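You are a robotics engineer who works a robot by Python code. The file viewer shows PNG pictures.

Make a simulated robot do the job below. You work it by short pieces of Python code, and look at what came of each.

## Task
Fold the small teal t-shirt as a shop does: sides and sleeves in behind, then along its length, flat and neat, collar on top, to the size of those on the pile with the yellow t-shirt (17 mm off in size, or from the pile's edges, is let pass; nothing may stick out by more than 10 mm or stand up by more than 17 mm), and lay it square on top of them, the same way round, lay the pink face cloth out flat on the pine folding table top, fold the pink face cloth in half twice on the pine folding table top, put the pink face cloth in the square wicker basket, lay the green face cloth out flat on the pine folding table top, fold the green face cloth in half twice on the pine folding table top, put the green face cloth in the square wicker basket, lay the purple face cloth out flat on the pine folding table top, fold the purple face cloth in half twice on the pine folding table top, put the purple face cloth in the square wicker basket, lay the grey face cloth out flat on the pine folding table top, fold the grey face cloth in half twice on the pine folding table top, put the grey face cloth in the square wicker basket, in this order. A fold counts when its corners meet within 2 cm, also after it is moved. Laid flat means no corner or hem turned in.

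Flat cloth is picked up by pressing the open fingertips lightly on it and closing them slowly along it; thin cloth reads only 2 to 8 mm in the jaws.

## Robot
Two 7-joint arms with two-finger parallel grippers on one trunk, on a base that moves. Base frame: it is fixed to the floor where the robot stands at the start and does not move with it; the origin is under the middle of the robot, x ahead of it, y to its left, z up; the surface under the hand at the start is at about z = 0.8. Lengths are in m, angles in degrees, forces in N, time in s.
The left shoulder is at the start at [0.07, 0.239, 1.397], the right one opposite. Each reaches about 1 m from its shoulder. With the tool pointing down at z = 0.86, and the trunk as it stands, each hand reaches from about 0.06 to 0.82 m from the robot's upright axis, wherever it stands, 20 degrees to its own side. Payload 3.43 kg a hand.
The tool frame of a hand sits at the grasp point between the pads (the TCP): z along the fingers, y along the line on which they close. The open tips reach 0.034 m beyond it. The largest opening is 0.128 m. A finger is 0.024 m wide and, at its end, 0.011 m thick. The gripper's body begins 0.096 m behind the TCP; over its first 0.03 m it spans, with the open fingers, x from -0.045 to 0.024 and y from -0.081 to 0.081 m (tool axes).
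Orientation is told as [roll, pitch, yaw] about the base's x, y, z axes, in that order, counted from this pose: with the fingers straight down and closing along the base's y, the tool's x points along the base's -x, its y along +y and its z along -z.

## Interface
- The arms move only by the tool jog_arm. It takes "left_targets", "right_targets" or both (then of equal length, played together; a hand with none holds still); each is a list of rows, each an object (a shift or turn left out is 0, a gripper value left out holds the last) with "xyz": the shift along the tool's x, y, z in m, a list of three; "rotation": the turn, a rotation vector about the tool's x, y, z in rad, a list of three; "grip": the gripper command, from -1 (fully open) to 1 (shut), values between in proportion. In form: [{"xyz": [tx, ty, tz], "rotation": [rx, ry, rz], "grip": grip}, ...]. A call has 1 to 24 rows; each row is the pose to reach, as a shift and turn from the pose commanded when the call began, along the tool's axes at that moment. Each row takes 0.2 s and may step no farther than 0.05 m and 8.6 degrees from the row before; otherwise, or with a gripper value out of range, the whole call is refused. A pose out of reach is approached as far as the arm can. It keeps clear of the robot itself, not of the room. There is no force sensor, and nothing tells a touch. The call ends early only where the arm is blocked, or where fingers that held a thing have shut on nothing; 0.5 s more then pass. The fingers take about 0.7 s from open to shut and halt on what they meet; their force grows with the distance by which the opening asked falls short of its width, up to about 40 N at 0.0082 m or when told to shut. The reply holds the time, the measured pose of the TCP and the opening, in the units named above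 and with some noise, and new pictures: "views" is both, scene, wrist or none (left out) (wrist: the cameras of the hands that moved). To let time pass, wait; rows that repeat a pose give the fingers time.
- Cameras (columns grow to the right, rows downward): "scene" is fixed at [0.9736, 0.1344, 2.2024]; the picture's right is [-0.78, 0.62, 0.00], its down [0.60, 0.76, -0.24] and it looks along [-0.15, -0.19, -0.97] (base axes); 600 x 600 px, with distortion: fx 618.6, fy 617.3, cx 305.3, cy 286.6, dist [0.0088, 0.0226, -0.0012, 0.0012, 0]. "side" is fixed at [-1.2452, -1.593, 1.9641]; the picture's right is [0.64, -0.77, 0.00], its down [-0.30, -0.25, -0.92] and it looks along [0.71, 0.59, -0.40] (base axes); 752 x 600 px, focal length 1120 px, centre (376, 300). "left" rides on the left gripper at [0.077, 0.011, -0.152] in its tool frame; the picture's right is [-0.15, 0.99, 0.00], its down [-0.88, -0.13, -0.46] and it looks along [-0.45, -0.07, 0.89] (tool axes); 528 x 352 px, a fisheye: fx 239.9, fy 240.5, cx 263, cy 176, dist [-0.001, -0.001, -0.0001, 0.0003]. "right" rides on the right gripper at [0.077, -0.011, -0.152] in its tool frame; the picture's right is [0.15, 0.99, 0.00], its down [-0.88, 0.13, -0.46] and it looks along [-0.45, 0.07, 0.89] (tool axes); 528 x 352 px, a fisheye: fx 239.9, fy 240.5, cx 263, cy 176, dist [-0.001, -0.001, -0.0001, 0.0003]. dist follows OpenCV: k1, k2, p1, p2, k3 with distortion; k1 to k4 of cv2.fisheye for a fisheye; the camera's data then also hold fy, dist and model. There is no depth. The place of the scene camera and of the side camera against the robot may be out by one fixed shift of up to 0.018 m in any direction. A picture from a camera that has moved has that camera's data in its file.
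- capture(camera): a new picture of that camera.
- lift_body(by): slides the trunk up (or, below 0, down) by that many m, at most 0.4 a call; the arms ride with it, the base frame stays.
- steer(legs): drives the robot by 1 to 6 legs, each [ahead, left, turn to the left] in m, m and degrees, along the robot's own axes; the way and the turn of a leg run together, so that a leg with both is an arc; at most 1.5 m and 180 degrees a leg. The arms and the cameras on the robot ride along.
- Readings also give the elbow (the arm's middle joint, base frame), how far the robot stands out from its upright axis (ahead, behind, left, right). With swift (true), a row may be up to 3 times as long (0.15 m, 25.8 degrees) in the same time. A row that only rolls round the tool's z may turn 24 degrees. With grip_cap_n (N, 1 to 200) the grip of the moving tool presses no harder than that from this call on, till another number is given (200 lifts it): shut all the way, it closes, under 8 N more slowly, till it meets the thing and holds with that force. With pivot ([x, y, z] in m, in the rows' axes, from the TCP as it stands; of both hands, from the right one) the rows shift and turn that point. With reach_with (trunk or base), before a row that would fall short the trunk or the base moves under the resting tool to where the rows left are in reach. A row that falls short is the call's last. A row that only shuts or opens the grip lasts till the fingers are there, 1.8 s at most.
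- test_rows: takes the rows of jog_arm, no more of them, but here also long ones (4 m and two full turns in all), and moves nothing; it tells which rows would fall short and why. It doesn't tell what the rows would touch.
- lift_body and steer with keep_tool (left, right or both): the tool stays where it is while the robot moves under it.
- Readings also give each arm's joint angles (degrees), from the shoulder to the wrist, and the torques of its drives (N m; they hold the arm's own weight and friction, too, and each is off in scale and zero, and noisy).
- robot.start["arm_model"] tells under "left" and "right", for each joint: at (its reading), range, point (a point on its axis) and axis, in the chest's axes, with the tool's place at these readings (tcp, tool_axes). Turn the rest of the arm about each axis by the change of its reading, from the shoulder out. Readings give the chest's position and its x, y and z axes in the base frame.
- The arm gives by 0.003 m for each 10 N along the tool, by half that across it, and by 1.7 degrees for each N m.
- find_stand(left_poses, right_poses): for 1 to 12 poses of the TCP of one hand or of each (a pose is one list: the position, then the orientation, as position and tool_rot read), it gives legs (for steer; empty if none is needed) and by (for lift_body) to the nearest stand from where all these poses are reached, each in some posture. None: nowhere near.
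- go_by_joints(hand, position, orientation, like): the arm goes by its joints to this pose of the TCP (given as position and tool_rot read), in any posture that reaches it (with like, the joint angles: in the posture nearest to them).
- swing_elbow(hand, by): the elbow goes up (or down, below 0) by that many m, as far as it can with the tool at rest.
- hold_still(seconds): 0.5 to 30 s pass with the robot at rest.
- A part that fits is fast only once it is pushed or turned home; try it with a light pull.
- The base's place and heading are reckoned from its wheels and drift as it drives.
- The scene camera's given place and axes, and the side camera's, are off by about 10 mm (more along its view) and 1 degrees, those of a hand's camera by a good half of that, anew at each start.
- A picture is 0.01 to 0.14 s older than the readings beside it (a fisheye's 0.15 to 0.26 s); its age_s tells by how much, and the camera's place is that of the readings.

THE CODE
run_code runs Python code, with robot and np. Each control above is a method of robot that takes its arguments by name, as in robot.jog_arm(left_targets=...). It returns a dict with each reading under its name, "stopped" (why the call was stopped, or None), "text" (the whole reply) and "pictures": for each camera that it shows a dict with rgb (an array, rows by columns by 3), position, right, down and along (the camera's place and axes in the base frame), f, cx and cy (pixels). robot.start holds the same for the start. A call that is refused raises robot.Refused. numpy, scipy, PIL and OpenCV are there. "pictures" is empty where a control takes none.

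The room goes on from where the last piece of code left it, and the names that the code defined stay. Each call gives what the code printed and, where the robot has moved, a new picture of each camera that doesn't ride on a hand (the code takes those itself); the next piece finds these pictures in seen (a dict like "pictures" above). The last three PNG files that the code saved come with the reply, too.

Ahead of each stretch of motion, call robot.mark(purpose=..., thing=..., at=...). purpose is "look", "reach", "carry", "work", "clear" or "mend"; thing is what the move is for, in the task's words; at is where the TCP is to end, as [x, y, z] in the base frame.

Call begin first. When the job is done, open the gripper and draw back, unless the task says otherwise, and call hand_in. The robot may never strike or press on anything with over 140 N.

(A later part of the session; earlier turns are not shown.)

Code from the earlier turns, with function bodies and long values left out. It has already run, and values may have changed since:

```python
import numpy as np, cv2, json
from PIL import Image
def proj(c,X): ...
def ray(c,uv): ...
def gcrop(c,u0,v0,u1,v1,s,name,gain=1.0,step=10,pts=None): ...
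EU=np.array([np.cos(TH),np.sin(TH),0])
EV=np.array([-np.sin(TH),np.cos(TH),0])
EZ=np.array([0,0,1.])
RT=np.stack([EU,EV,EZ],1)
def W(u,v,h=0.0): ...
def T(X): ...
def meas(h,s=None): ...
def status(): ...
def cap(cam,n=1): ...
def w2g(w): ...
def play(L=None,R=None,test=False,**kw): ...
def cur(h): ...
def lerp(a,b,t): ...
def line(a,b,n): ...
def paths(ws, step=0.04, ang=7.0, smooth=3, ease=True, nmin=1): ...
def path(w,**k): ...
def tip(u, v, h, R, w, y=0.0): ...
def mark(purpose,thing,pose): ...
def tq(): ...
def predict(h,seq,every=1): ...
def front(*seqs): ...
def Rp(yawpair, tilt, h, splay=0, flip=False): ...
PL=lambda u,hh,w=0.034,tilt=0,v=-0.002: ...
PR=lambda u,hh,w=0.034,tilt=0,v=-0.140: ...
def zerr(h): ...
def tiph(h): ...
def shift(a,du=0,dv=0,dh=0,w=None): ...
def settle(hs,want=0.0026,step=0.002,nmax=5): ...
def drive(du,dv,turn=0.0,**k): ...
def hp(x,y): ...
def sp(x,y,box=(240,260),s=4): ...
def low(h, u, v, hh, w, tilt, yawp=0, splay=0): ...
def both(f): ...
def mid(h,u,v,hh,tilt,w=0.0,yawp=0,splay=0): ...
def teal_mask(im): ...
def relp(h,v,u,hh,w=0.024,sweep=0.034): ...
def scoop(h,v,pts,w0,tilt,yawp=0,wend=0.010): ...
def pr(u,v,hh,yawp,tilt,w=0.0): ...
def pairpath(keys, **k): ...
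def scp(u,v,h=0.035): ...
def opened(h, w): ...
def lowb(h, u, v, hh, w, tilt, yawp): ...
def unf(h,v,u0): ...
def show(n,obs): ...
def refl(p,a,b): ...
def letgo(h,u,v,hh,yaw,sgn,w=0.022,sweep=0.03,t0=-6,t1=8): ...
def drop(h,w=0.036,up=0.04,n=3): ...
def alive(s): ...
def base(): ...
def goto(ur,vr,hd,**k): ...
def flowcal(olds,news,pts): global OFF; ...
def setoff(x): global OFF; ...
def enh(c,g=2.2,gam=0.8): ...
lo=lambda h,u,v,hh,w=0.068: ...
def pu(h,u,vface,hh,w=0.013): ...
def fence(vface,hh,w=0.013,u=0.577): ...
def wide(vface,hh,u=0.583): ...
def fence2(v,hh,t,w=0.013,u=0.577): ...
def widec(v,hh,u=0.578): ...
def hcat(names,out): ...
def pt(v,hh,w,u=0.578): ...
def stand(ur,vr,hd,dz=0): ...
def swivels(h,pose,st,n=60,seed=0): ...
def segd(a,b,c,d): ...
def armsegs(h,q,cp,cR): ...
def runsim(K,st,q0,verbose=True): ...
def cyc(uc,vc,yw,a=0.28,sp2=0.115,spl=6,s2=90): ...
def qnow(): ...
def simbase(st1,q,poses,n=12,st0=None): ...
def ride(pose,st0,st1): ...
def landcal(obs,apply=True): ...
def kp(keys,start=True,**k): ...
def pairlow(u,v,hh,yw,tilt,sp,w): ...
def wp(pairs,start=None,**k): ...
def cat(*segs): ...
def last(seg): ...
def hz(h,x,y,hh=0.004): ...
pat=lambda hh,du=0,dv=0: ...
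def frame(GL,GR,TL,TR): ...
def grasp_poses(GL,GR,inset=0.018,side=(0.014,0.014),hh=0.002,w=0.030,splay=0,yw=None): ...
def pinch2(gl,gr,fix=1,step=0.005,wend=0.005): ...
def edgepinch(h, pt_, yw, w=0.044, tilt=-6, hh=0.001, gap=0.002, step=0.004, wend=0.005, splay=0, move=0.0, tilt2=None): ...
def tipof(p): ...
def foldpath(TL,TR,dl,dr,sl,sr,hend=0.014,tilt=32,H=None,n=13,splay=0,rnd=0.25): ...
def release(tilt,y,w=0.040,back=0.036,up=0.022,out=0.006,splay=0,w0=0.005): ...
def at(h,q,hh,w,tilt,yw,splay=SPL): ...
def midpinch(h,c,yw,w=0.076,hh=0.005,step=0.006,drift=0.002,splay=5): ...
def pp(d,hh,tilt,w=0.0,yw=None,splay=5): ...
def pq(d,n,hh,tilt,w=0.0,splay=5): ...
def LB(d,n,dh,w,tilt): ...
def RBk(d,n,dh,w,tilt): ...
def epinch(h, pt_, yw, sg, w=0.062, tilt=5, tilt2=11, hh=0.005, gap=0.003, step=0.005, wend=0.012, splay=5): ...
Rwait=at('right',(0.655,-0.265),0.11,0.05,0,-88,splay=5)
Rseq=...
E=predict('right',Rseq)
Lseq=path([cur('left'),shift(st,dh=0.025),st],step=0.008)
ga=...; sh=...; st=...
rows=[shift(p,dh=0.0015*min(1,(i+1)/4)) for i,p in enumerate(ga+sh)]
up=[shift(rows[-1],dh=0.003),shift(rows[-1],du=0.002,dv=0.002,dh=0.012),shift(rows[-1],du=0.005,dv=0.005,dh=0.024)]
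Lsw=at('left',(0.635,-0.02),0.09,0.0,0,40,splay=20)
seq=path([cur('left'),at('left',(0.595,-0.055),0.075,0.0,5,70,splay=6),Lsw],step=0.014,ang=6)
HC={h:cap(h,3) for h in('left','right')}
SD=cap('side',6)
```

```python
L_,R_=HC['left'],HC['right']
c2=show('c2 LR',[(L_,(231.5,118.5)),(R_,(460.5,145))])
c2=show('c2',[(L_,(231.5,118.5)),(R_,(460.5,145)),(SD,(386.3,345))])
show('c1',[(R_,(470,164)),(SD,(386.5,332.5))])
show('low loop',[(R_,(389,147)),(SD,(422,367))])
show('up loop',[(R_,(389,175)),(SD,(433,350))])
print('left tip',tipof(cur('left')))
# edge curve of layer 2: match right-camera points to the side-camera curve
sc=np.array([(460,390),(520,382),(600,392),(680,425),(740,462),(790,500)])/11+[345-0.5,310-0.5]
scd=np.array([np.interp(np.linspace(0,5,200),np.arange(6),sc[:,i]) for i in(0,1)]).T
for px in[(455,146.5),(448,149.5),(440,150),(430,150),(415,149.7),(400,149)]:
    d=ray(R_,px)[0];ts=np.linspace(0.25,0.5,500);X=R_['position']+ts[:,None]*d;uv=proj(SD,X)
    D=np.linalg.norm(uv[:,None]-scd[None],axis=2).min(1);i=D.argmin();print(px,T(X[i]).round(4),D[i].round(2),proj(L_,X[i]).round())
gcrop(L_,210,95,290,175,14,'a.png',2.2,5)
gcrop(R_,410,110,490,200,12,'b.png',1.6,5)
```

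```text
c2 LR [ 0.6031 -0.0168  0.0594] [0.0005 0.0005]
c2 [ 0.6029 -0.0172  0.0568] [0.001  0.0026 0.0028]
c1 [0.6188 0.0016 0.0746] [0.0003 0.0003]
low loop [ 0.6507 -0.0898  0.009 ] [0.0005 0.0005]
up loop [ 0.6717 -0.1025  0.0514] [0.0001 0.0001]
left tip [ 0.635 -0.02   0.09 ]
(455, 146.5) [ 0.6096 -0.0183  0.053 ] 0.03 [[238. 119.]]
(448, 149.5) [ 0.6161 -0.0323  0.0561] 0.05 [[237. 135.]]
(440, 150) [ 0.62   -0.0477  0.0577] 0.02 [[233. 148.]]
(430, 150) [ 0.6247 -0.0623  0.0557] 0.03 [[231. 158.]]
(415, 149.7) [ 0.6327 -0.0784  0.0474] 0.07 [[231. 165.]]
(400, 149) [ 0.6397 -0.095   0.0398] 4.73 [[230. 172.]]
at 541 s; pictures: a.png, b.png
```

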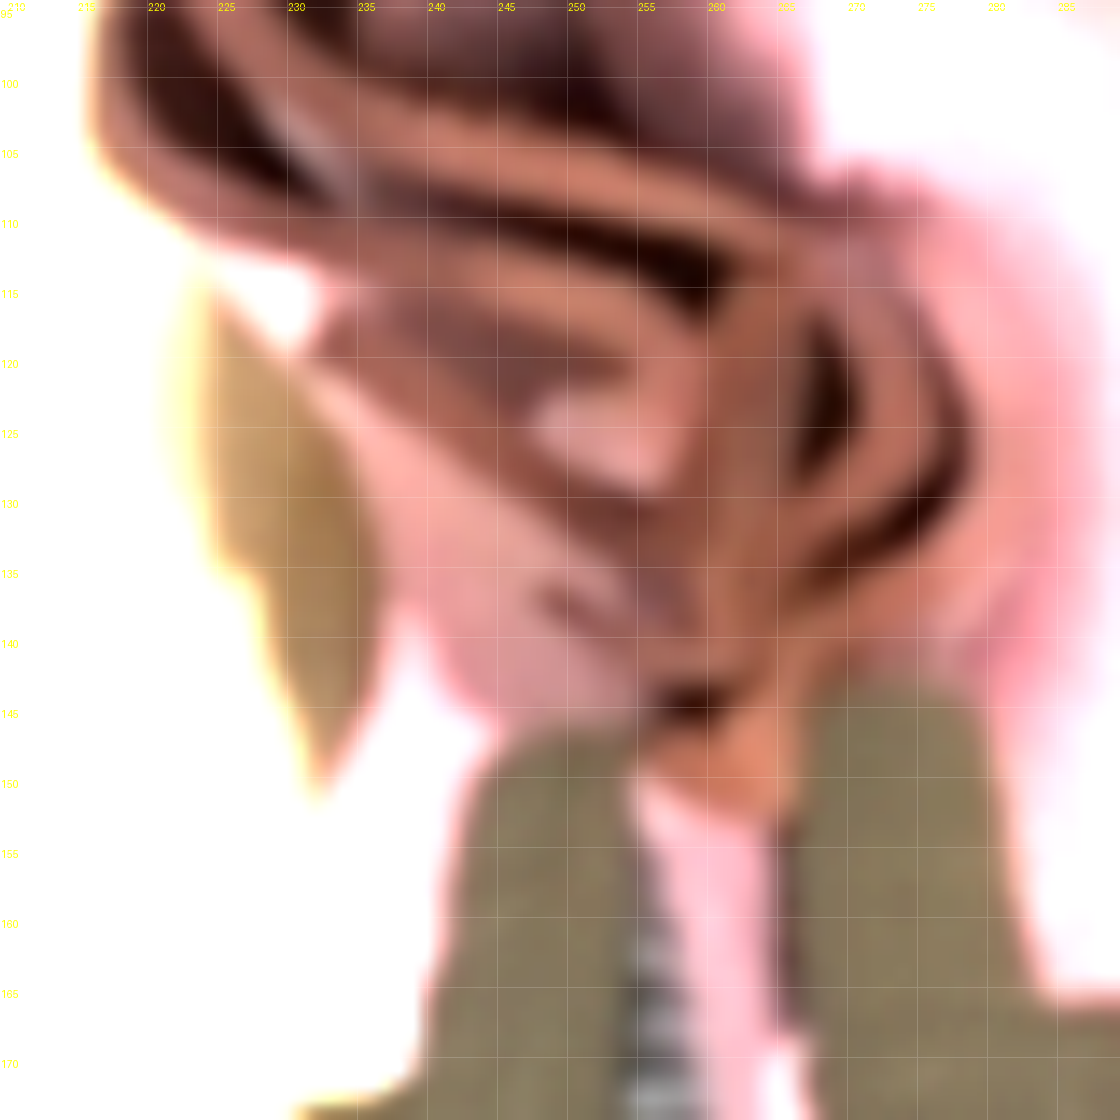

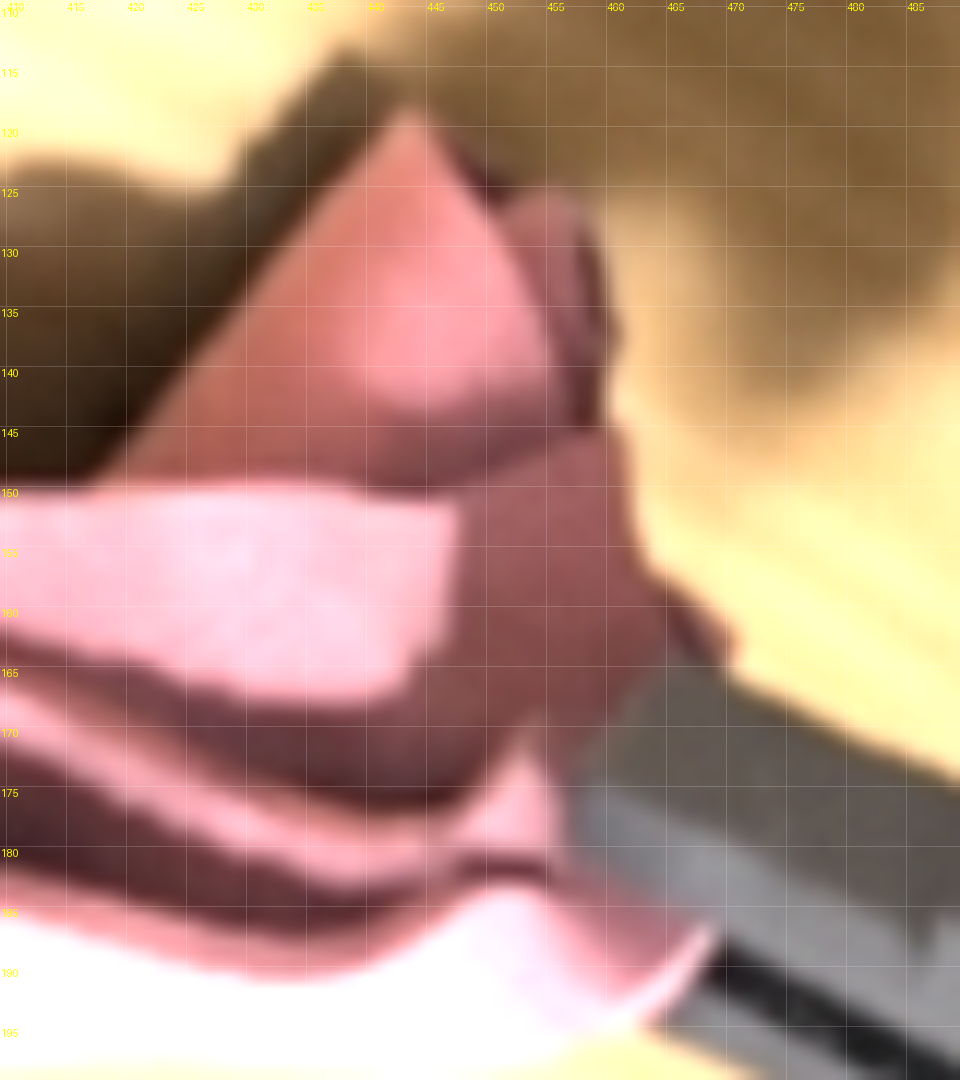

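```python
pL,RL=meas('left')
tl=lambda x: RL.T@(W(*x)-pL)
for n_,x in[('c2',(0.603,-0.017,0.058)),('e1',(0.6161,-0.0323,0.0561)),('e2',(0.62,-0.0477,0.0577)),('c1',(0.6188,0.0016,0.0746))]: print(n_,tl(x).round(4))
c2t=tl((0.603,-0.017,0.058));e1t=tl((0.6161,-0.0323,0.0561));e2t=tl((0.62,-0.0477,0.0577))
def present(Lp):
    X=lambda t:Lp[0]+Lp[1]@t
    a,b,c=X(c2t),X(e2t),X(np.array([0.0,-0.003,0.036]))
    e=(b-a)/np.linalg.norm(b-a);n=np.cross(e,c-a);n/=np.linalg.norm(n);n*=np.sign(n[2]);o=np.cross(n,e);o*=np.sign(o@(a-c))
    print('c2',T(a).round(3),'edge',(e@RT).round(2),'out',(o@RT).round(2),'normal',(n@RT).round(2));return a,e,o,n
for yw,ti,sp in[(55,-45,0),(55,-45,10),(70,-50,0),(70,-50,-10)]:
    Lp=at('left',(0.64,-0.02),0.175,0.0,ti,yw,splay=sp);print(yw,ti,sp);present(Lp)
    predict('left',line(cur('left'),Lp,10))
```

```text
c2 [ 0.0318 -0.0227  0.0556]
e1 [ 0.0135 -0.0225  0.0643]
e2 [-0.0005 -0.0294  0.0677]
c1 [0.0299 0.0013 0.0386]
55 -45 0
c2 [ 0.596 -0.027  0.176] edge [ 0.54 -0.84 -0.11] out [-0.84 -0.53 -0.05] normal [ 0.02 -0.12  0.99]
left elbow v range 0.39 0.41 h min 0.38 end [0.54 0.4  0.4 ] q [58, 30, -76, 89, 106, -73, 13] res 0.0
55 -45 10
c2 [ 0.597 -0.033  0.172] edge [ 0.64 -0.77  0.01] out [-0.76 -0.64 -0.09] normal [-0.07 -0.05  1.  ]
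left elbow v range 0.39 0.44 h min 0.38 end [0.51 0.44 0.39] q [55, 35, -75, 98, 101, -62, 17] res 0.0
70 -50 0
c2 [ 0.599 -0.038  0.179] edge [ 0.73 -0.68 -0.08] out [-0.68 -0.73  0.03] normal [ 0.08 -0.03  1.  ]
left elbow v range 0.39 0.44 h min 0.38 end [0.5  0.44 0.38] q [52, 36, -72, 96, 104, -61, 24] res 0.0
70 -50 -10
c2 [ 0.598 -0.033  0.182] edge [ 0.62 -0.76 -0.18] out [-0.76 -0.64  0.08] normal [ 0.17 -0.09  0.98]
left elbow v range 0.39 0.41 h min 0.38 end [0.53 0.41 0.39] q [55, 31, -73, 87, 111, -72, 18] res 0.0
at 541 s; pictures: none, as the robot has not moved
```

```python
def rgrab(a,e,o,n,tilt=62,along=0.016,depth=0.017,w=0.034,back=0.0,dz=0.0):
    yw=np.degrees(np.arctan2(-(o@EV),-(o@EU)));R=Rp(yw,tilt,'right',0,True)
    q=T(a+e*along-o*(depth-back)+EZ*dz);return tip(q[0],q[1],q[2],R,w)
for (u,v,hh,yw,ti,sp,rt) in[(0.70,-0.02,0.175,62,-48,0,62),(0.74,-0.02,0.175,65,-48,0,60),(0.74,-0.03,0.175,75,-50,0,60)]:
    Lp=at('left',(u,v),hh,0.0,ti,yw,splay=sp);g=present(Lp)
    G=rgrab(*g,tilt=rt);Gb=rgrab(*g,tilt=rt,back=0.06,dz=0.01)
    runsim([('now',(cur('left'),cur('right'))),('pre',(Lp,Gb)),('grab',(Lp,G)),('hang',(Lp,at('right',(0.75,-0.15),0.33,0,0,-60,splay=10)))],base(),qnow())
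```

```text
c2 [ 0.657 -0.033  0.177] edge [ 0.63 -0.77 -0.09] out [-0.77 -0.63 -0.  ] normal [ 0.05 -0.07  1.  ]
now    | l el [0.53 0.38 0.38] q [56, 28, -91, 114, 43, -71, 39]  | r el [ 0.5  -0.56  0.49] q [70, 47, -100, 114, 62, -72, 70]  gap 0.203
pre    | l el [0.55 0.38 0.4 ] q [58, 27, -73, 77, 110, -73, 9]  | r el [ 0.35 -0.55  0.31] q [24, 45, -69, 132, -7, -48, 143]  gap 0.255
grab   | l el [0.55 0.38 0.4 ] q [58, 27, -73, 77, 110, -73, 9]  | r el [ 0.39 -0.51  0.29] q [29, 38, -70, 124, -4, -48, 141]  gap 0.197
hang   | l el [0.55 0.38 0.4 ] q [58, 27, -73, 77, 110, -73, 9]  | r el [ 0.57 -0.48  0.65] q [98, 34, -102, 107, 87, -74, 43]  gap 0.237
c2 [ 0.698 -0.035  0.177] edge [ 0.67 -0.74 -0.09] out [-0.74 -0.67 -0.  ] normal [ 0.06 -0.07  1.  ]
now    | l el [0.53 0.38 0.38] q [56, 28, -91, 114, 43, -71, 39]  | r el [ 0.5  -0.56  0.49] q [70, 47, -100, 114, 62, -72, 70]  gap 0.203
pre    | l el [0.56 0.36 0.4 ] q [59, 24, -72, 69, 110, -74, 7]  | r el [ 0.38 -0.55  0.33] q [30, 45, -69, 127, 5, -44, 136]  gap 0.252
grab   | l el [0.56 0.36 0.4 ] q [59, 24, -72, 69, 110, -74, 7]  | r el [ 0.42 -0.5   0.31] q [35, 38, -70, 119, 8, -43, 135]  gap 0.194
hang   | l el [0.56 0.36 0.4 ] q [59, 24, -72, 69, 110, -74, 7]  | r el [ 0.57 -0.48  0.65] q [98, 34, -102, 107, 88, -73, 43]  gap 0.245
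c2 [ 0.701 -0.052  0.179] edge [ 0.79 -0.61 -0.08] out [-0.61 -0.79  0.03] normal [ 0.08 -0.02  1.  ]
now    | l el [0.53 0.38 0.38] q [56, 28, -91, 114, 43, -71, 39]  | r el [ 0.5  -0.56  0.49] q [70, 47, -100, 114, 62, -72, 70]  gap 0.203
pre    | l el [0.54 0.39 0.39] q [55, 28, -69, 77, 107, -65, 17]  | r el [ 0.39 -0.58  0.37] q [35, 51, -70, 122, 25, -29, 119]  gap 0.255
grab   | l el [0.54 0.39 0.39] q [55, 28, -69, 77, 107, -65, 17]  | r el [ 0.42 -0.53  0.34] q [38, 43, -71, 115, 26, -31, 118]  gap 0.197
hang   | l el [0.54 0.39 0.39] q [55, 28, -69, 77, 107, -65, 17]  | r el [ 0.57 -0.48  0.65] q [99, 34, -103, 107, 88, -73, 43]  gap 0.245
at 541 s; pictures: none, as the robot has not moved
```

```python
Lp=at('left',(0.72,-0.02),0.175,0.0,-48,62,splay=0);g=present(Lp)
Gb=rgrab(*g,tilt=60,back=0.075,dz=0.012)
L,R=paths([[cur('left'),at('left',(0.655,-0.02),0.15,0.0,-20,50,splay=10),Lp],[cur('right'),shift(lerp(cur('right'),Gb,0.5),dv=-0.02,dh=0.02),Gb]],step=0.03,ang=7.5)
print(len(L));predict('left',L);predict('right',R)
r=play(L,R,test=True)
G=rgrab(*g,tilt=60)
r=play(L+[Lp]*4,R+line(Gb,G,4),test=True)
```

```text
c2 [ 0.677 -0.033  0.177] edge [ 0.63 -0.77 -0.09] out [-0.77 -0.63 -0.  ] normal [ 0.05 -0.07  1.  ]
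12
left elbow v range 0.37 0.4 h min 0.38 end [0.55 0.37 0.39] q [58, 25, -70, 73, 109, -75, 8] res 0.0
right elbow v range -0.6 -0.55 h min 0.32 end [ 0.36 -0.55  0.32] q [28, 46, -71, 133, -3, -50, 142] res 0.0
test 12 rows: every row is in reach
test 16 rows: every row is in reach
at 541 s; pictures: scene, side
```

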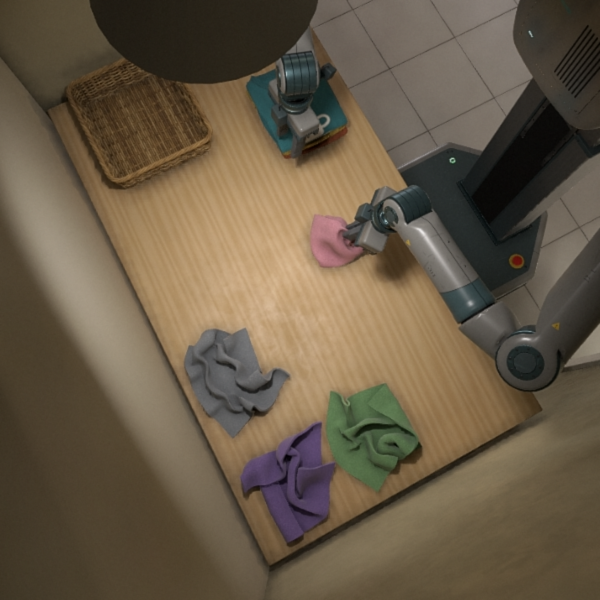

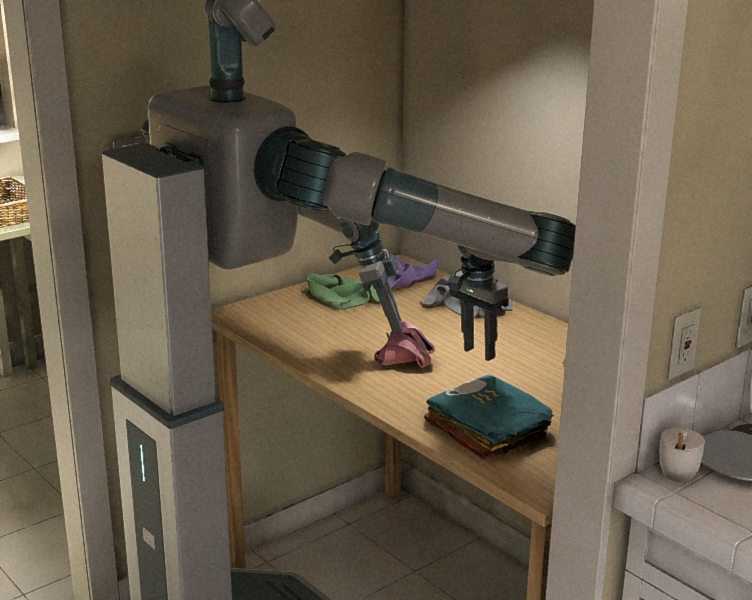

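```python
L,R=paths([[cur('left'),at('left',(0.655,-0.02),0.15,0.0,-20,50,splay=10),Lp],[cur('right'),shift(lerp(cur('right'),Gb,0.5),dv=0.02,dh=0.015),Gb]],step=0.03,ang=7.0)
E=predict('right',R)
if E[:,1].min()>-0.59:
    mark('mend','pink face cloth',Gb)
    r=play(L,R);status()
    HC={h:cap(h,3) for h in('left','right')}
    gcrop(HC['left'],170,50,370,220,6,'a.png',1.3,10)
    SD=cap('side',6);p=proj(SD,W(0.70,-0.03,0.14))[0].astype(int);sb=(p[0]-60,p[1]-55,p[0]+60,p[1]+65);print(sb);gcrop(SD,*sb,9,'s.png',1.35,0)
    gcrop(HC['right'],150,60,380,260,5,'b.png',1.3,10)
```

```text
right elbow v range -0.58 -0.55 h min 0.32 end [ 0.36 -0.55  0.32] q [28, 46, -71, 133, -3, -50, 142] res 0.0
left tcp [0.7317 0.0029 0.1966] err [-0.2  0.6 -1.2] ori [-38.5 -41.3  27.2] w 0.0046 elbow [0.55 0.37 0.39] q [57, 26, -70, 75, 108, -75, 8]
right tcp [ 0.6197 -0.0992  0.2047] err [-0.   1.2 -0.1] ori [-67.8  33.3 -53.4] w 0.0331 elbow [ 0.36 -0.55  0.32] q [27, 46, -71, 133, -4, -50, 142]
t 543.6 stopped None chest z 1.3949
(np.int64(361), np.int64(247), np.int64(481), np.int64(367))
at 546 s; pictures: scene, side, a.png, s.png, b.png
```

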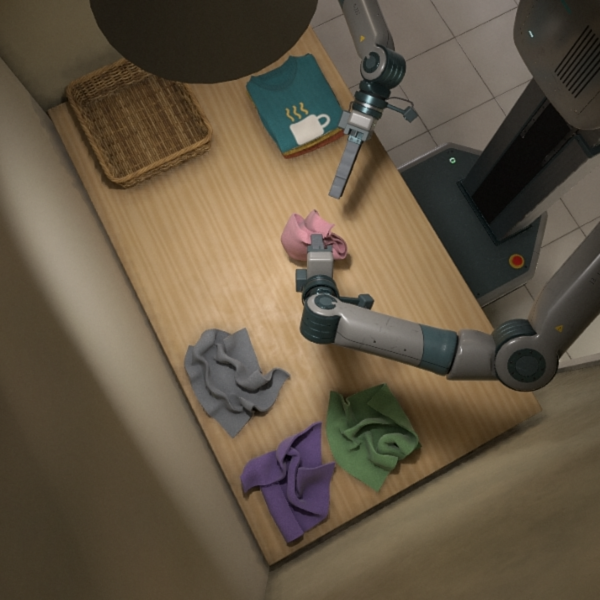

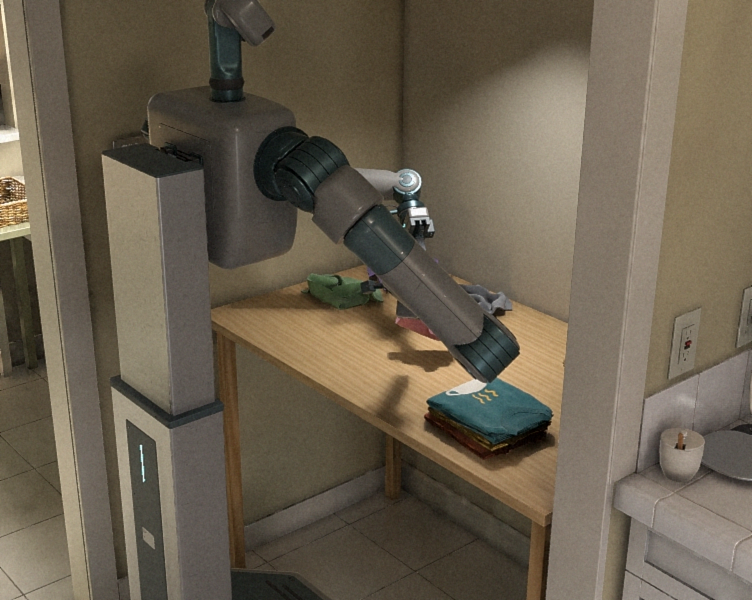

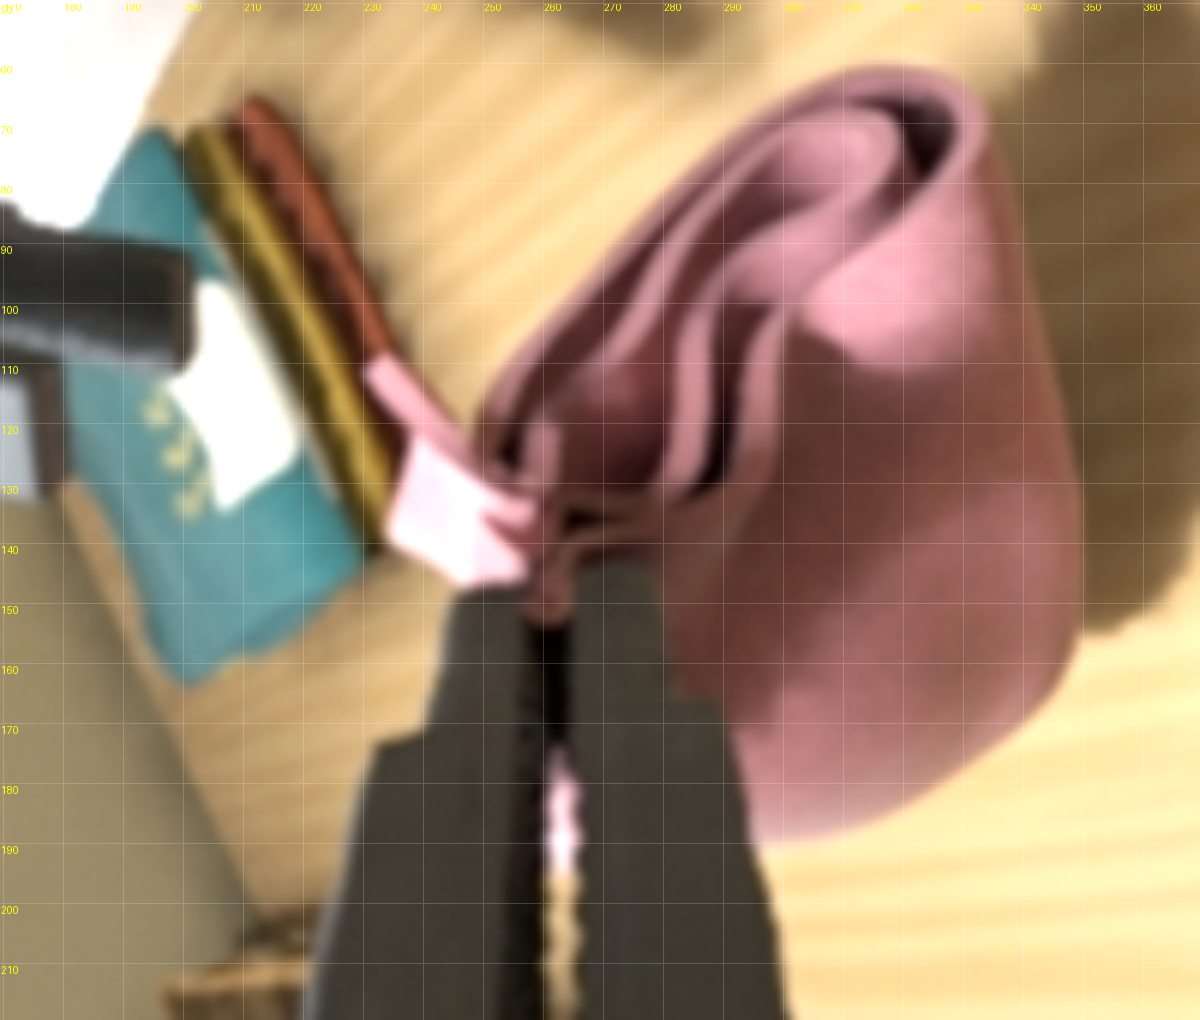

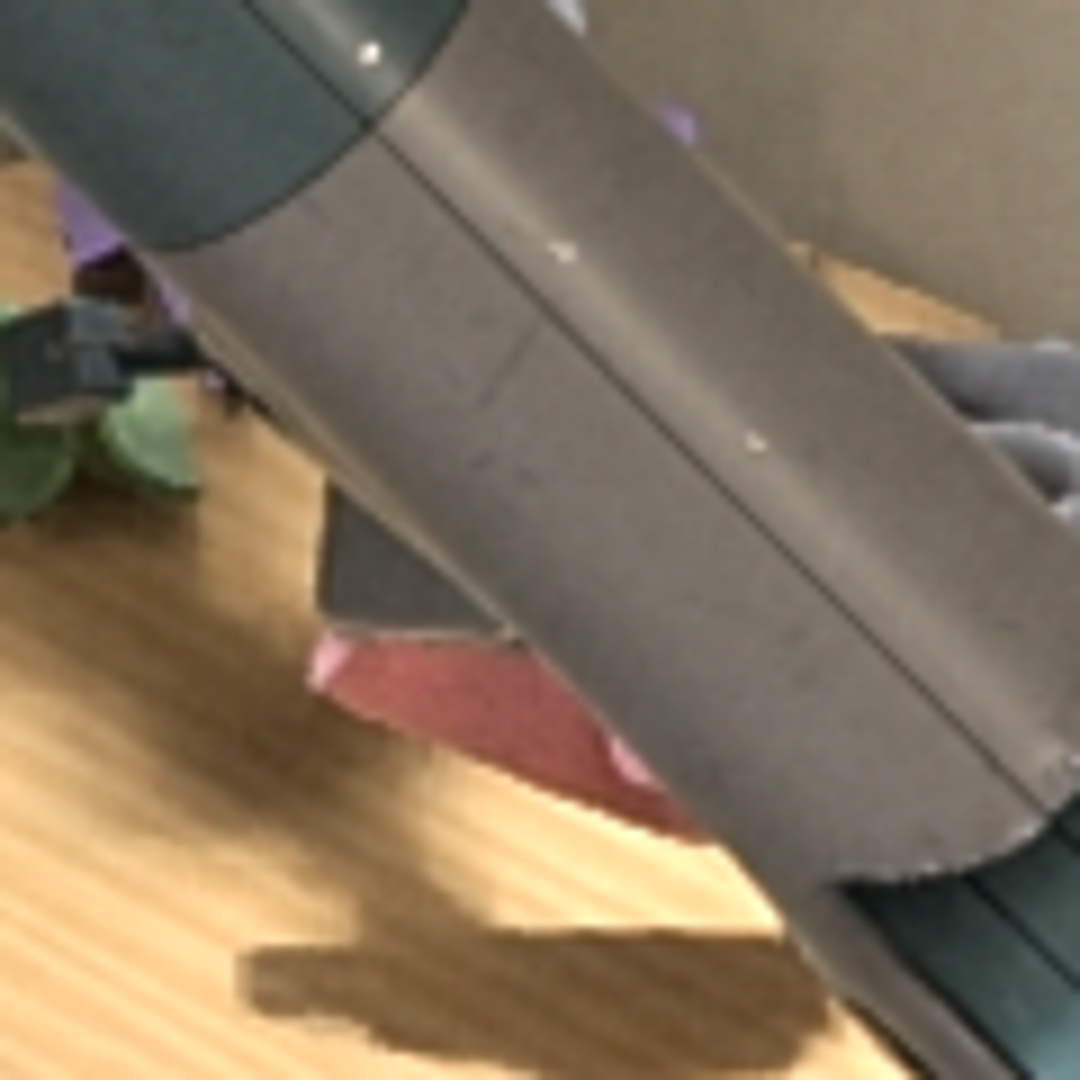

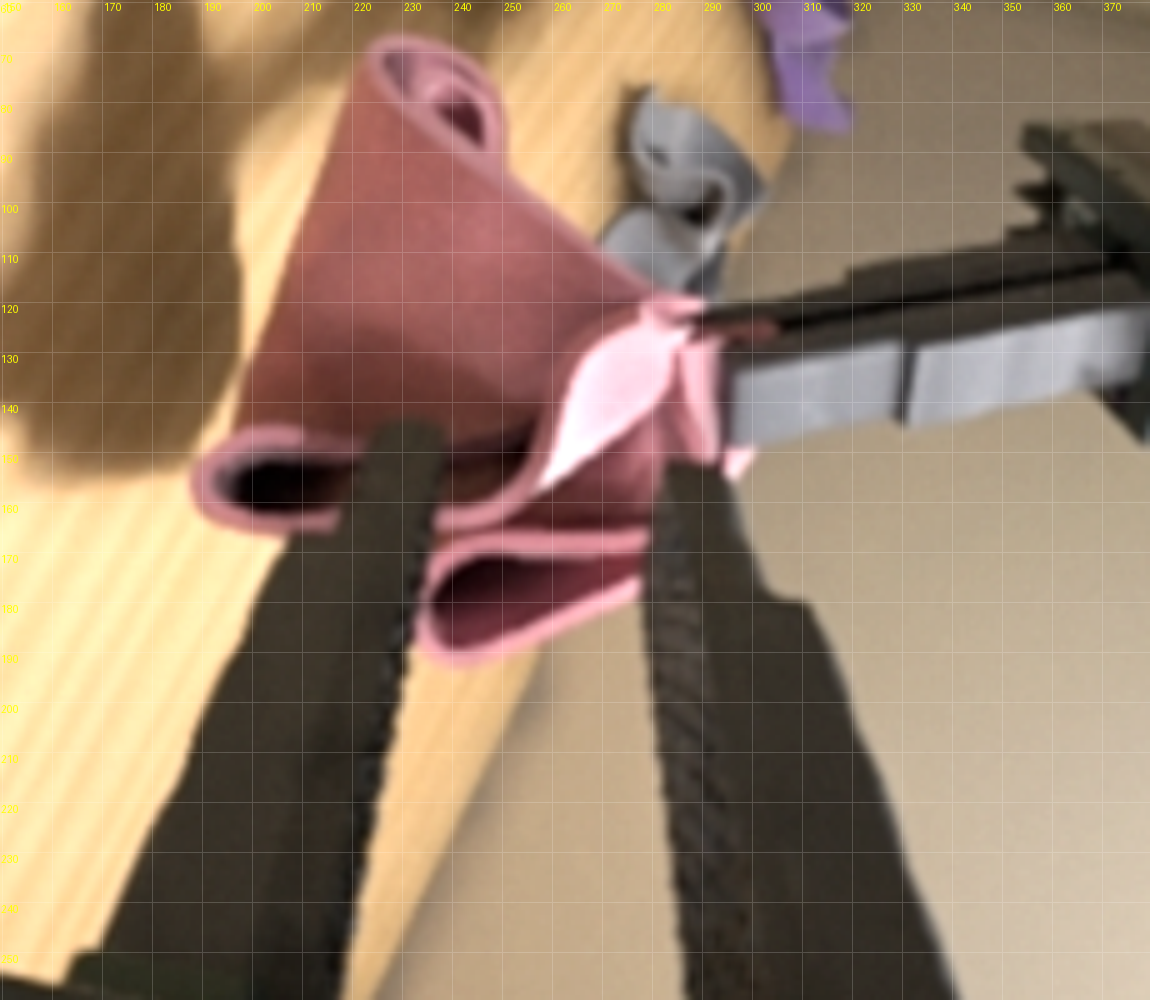

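```python
L_,R_=HC['left'],HC['right']
c2=show('c2',[(L_,(231.5,109.5)),(R_,(264.5,132.5))])
ec=np.array([(231,110),(236.5,120),(236.5,128),(233.5,138)]);ecd=np.array([np.interp(np.linspace(0,3,200),np.arange(4),ec[:,i]) for i in(0,1)]).T
EP=[]
for px in[(263,136),(261,141),(259,147),(257.5,153),(256,157)]:
    d=ray(R_,px)[0];ts=np.linspace(0.2,0.36,800);X=R_['position']+ts[:,None]*d;uv=proj(L_,X)
    D=np.linalg.norm(uv[:,None]-ecd[None],axis=2).min(1);i=D.argmin();EP.append(T(X[i]));print(px,T(X[i]).round(4),D[i].round(2),uv[i].round())
print('c3',show('c3',[(L_,(249.5,135)),(R_,(284,130))]))
print('c1',show('c1',[(L_,(260,120)),(R_,(278,119.5))]))
gcrop(R_,240,105,310,175,14,'b.png',0.9,5)
```

```text
c2 [ 0.6683 -0.0455  0.1663] [0.0024 0.0024]
(263, 136) [ 0.6788 -0.0474  0.1635] 0.06 [237. 121.]
(261, 141) [ 0.6816 -0.0521  0.1626] 0.05 [237. 126.]
(259, 147) [ 0.6846 -0.0579  0.1621] 0.1 [236. 130.]
(257.5, 153) [ 0.6875 -0.0636  0.1622] 0.07 [235. 135.]
(256, 157) [ 0.6889 -0.0677  0.162 ] 0.09 [234. 137.]
c3 [ 0.6985 -0.0257  0.1723] [0.0005 0.0005]
c3 [ 0.69851703 -0.02566683  0.17233856]
c1 [ 0.6918 -0.0178  0.1625] [0.0016 0.0016]
c1 [ 0.69179613 -0.01778085  0.16248014]
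at 546 s; pictures: b.png
```

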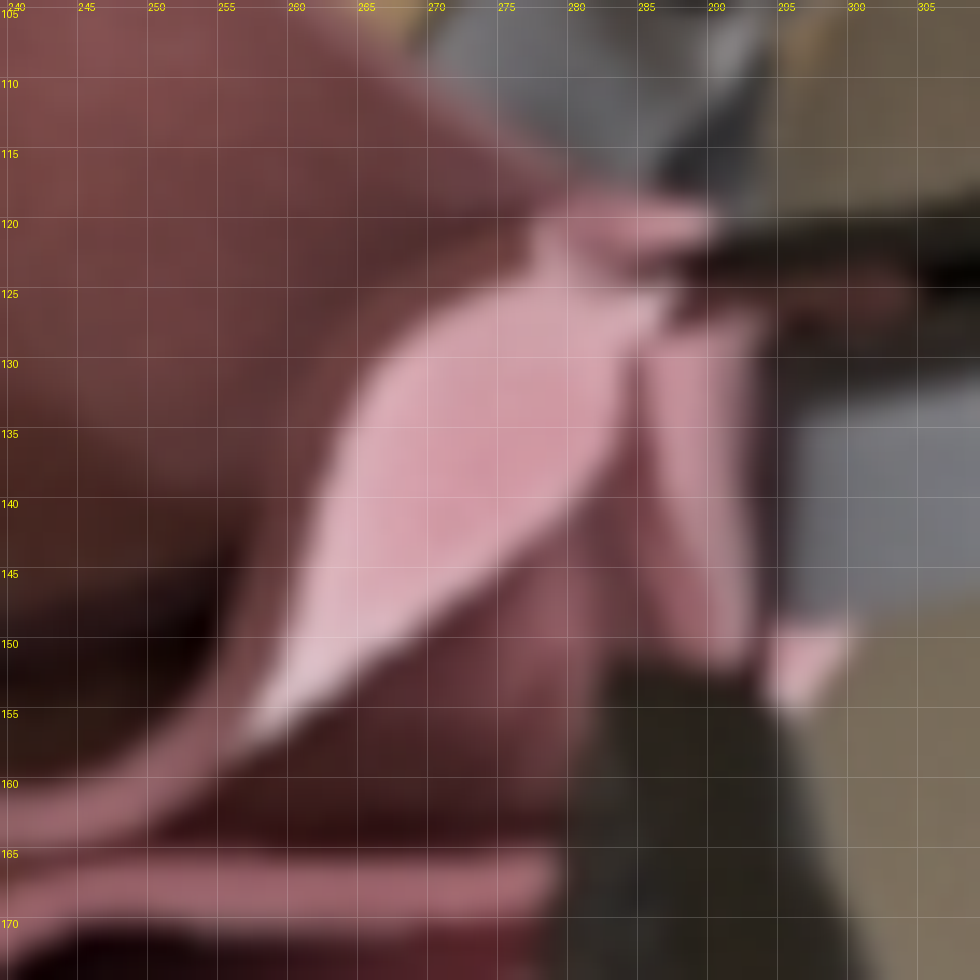

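```python
a=W(0.670,-0.0395,0.1655);e=RT@np.array([0.60,-0.79,-0.10]);e/=np.linalg.norm(e);o=RT@np.array([-0.79,-0.59,-0.15]);o/=np.linalg.norm(o);n=np.cross(o,e)
G=rgrab(a,e,o,n,tilt=72,along=0.0135,depth=0.017,w=0.030,dz=-0.001);G1=rgrab(a,e,o,n,tilt=70,along=0.0135,depth=0.017,w=0.032,back=0.03,dz=0.003)
seq=path([cur('right'),G1,G],step=0.016,ang=5)
print(len(seq),tipof(G));predict('right',seq)
r=play(None,seq,test=True)
if 'every row is in reach' in r['text']:
    mark('mend','pink face cloth',G)
    r=play(None,seq);status()
    HC={h:cap(h,3) for h in('left','right')}
    gcrop(HC['left'],190,70,320,180,8,'a.png',1.2,10)
    gcrop(HC['right'],200,90,340,210,8,'b.png',1.0,10)
```

```text
6 [ 0.69158973 -0.04013992  0.16570278]
right elbow v range -0.55 -0.5 h min 0.26 end [ 0.34 -0.5   0.26] q [20, 37, -65, 119, -22, -36, 149] res 0.0001
test 6 rows: every row is in reach
left tcp [0.7319 0.0031 0.1965] err [ 0.1  0.8 -1.3] ori [-38.5 -41.2  27.2] w 0.0046 elbow [0.55 0.37 0.39] q [58, 26, -70, 75, 108, -75, 8]
right tcp [ 0.6653 -0.0581  0.1757] err [-0.4  1.4 -0.5] ori [-76.9  34.7 -67.9] w 0.0299 elbow [ 0.34 -0.5   0.26] q [19, 37, -65, 120, -22, -37, 148]
t 547.3 stopped None chest z 1.3952
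at 547 s; pictures: scene, side, a.png, b.png
```

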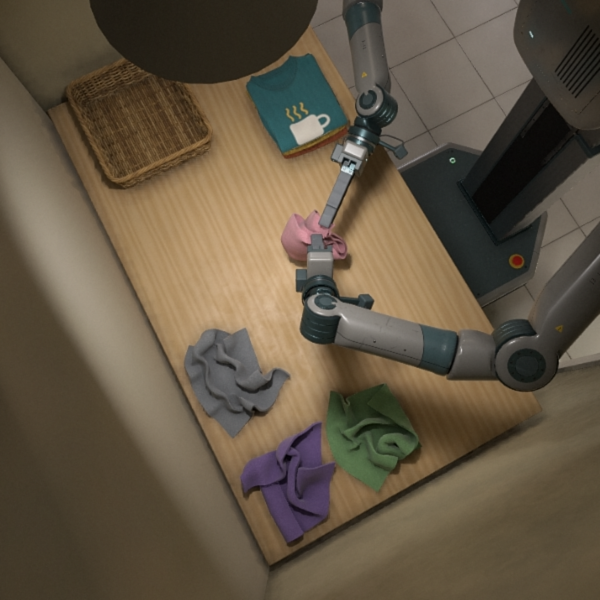

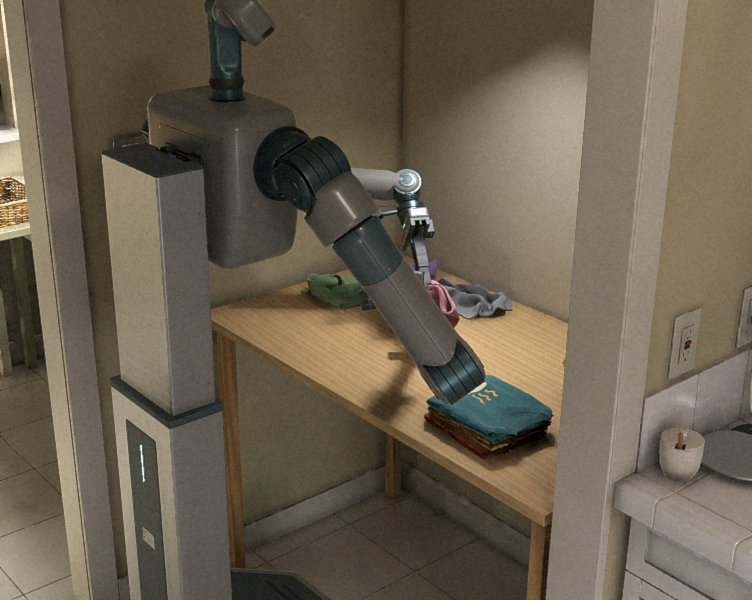

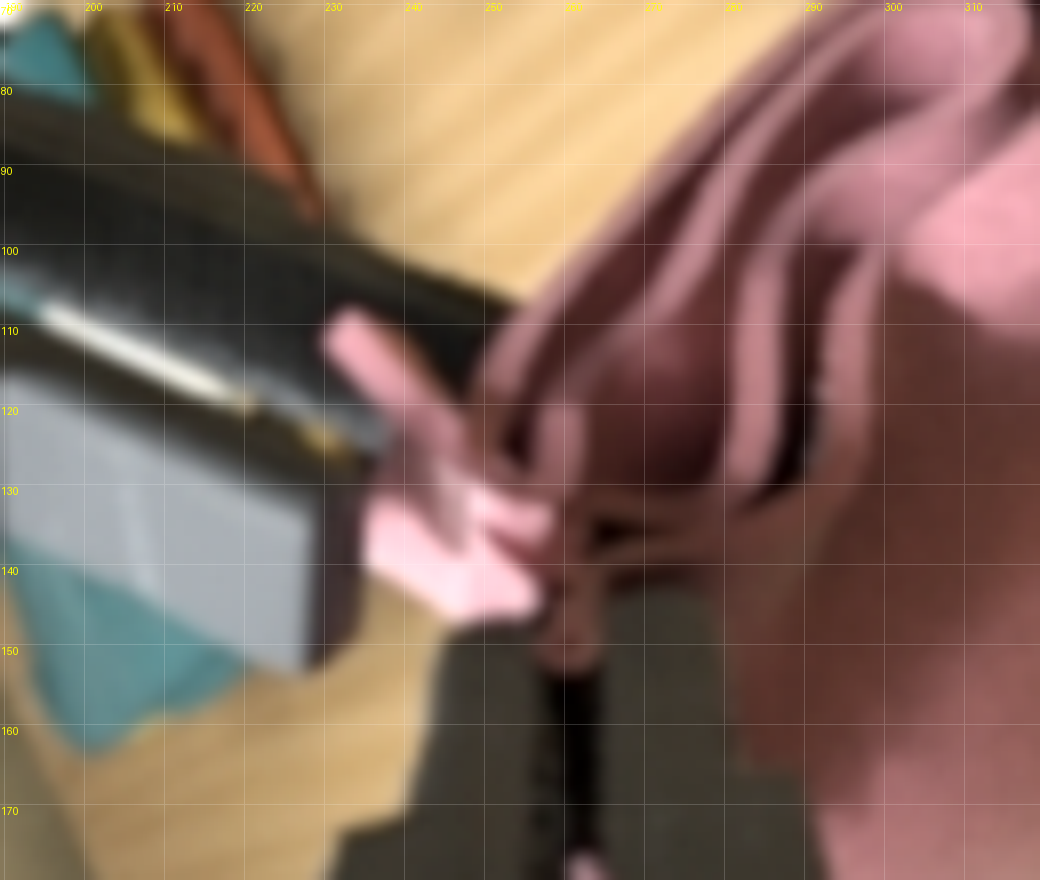

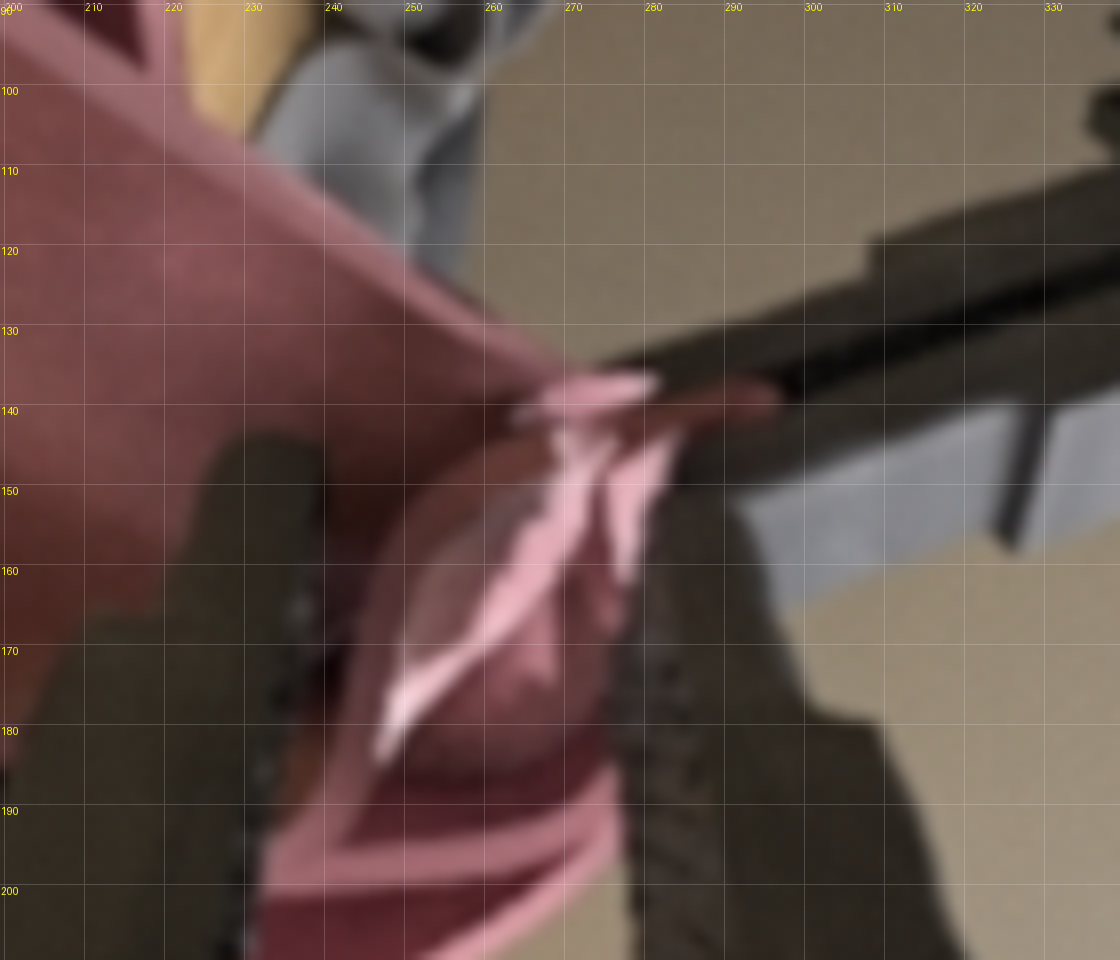

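```python
c2=show('c2',[(HC['left'],(231.5,110)),(HC['right'],(250,153))]);pR,RR=meas('right');print('c2 in tool',(RR.T@(W(*c2)-pR)).round(4))
G2=(G[0]+G[1][:,2]*0.003-EZ*0.003,G[1],0.0)
mark('mend','pink face cloth',G2)
r=play(None,[(lerp(G,G2,0.6)[0],G[1],0.015),G2,G2,G2],grip_cap_n=15);status()
HC={h:cap(h,3) for h in('left','right')}
gcrop(HC['left'],190,70,320,180,8,'a.png',1.2,10)
gcrop(HC['right'],200,90,340,210,8,'b.png',1.2,10)
```

```text
c2 [ 0.6675 -0.0419  0.1654] [0.0009 0.0009]
c2 in tool [ 0.0116 -0.0063  0.0141]
left tcp [0.7319 0.0032 0.1964] err [ 0.1  0.9 -1.4] ori [-38.5 -41.2  27.2] w 0.0046 elbow [0.55 0.37 0.39] q [58, 26, -70, 75, 108, -75, 8]
right tcp [ 0.6675 -0.0568  0.1718] err [-0.5  1.  -0.5] ori [-76.9  34.8 -67.8] w 0.0078 elbow [ 0.34 -0.5   0.26] q [19, 36, -64, 119, -22, -36, 148]
t 548.7 stopped None chest z 1.3952
at 551 s; pictures: scene, side, a.png, b.png
```

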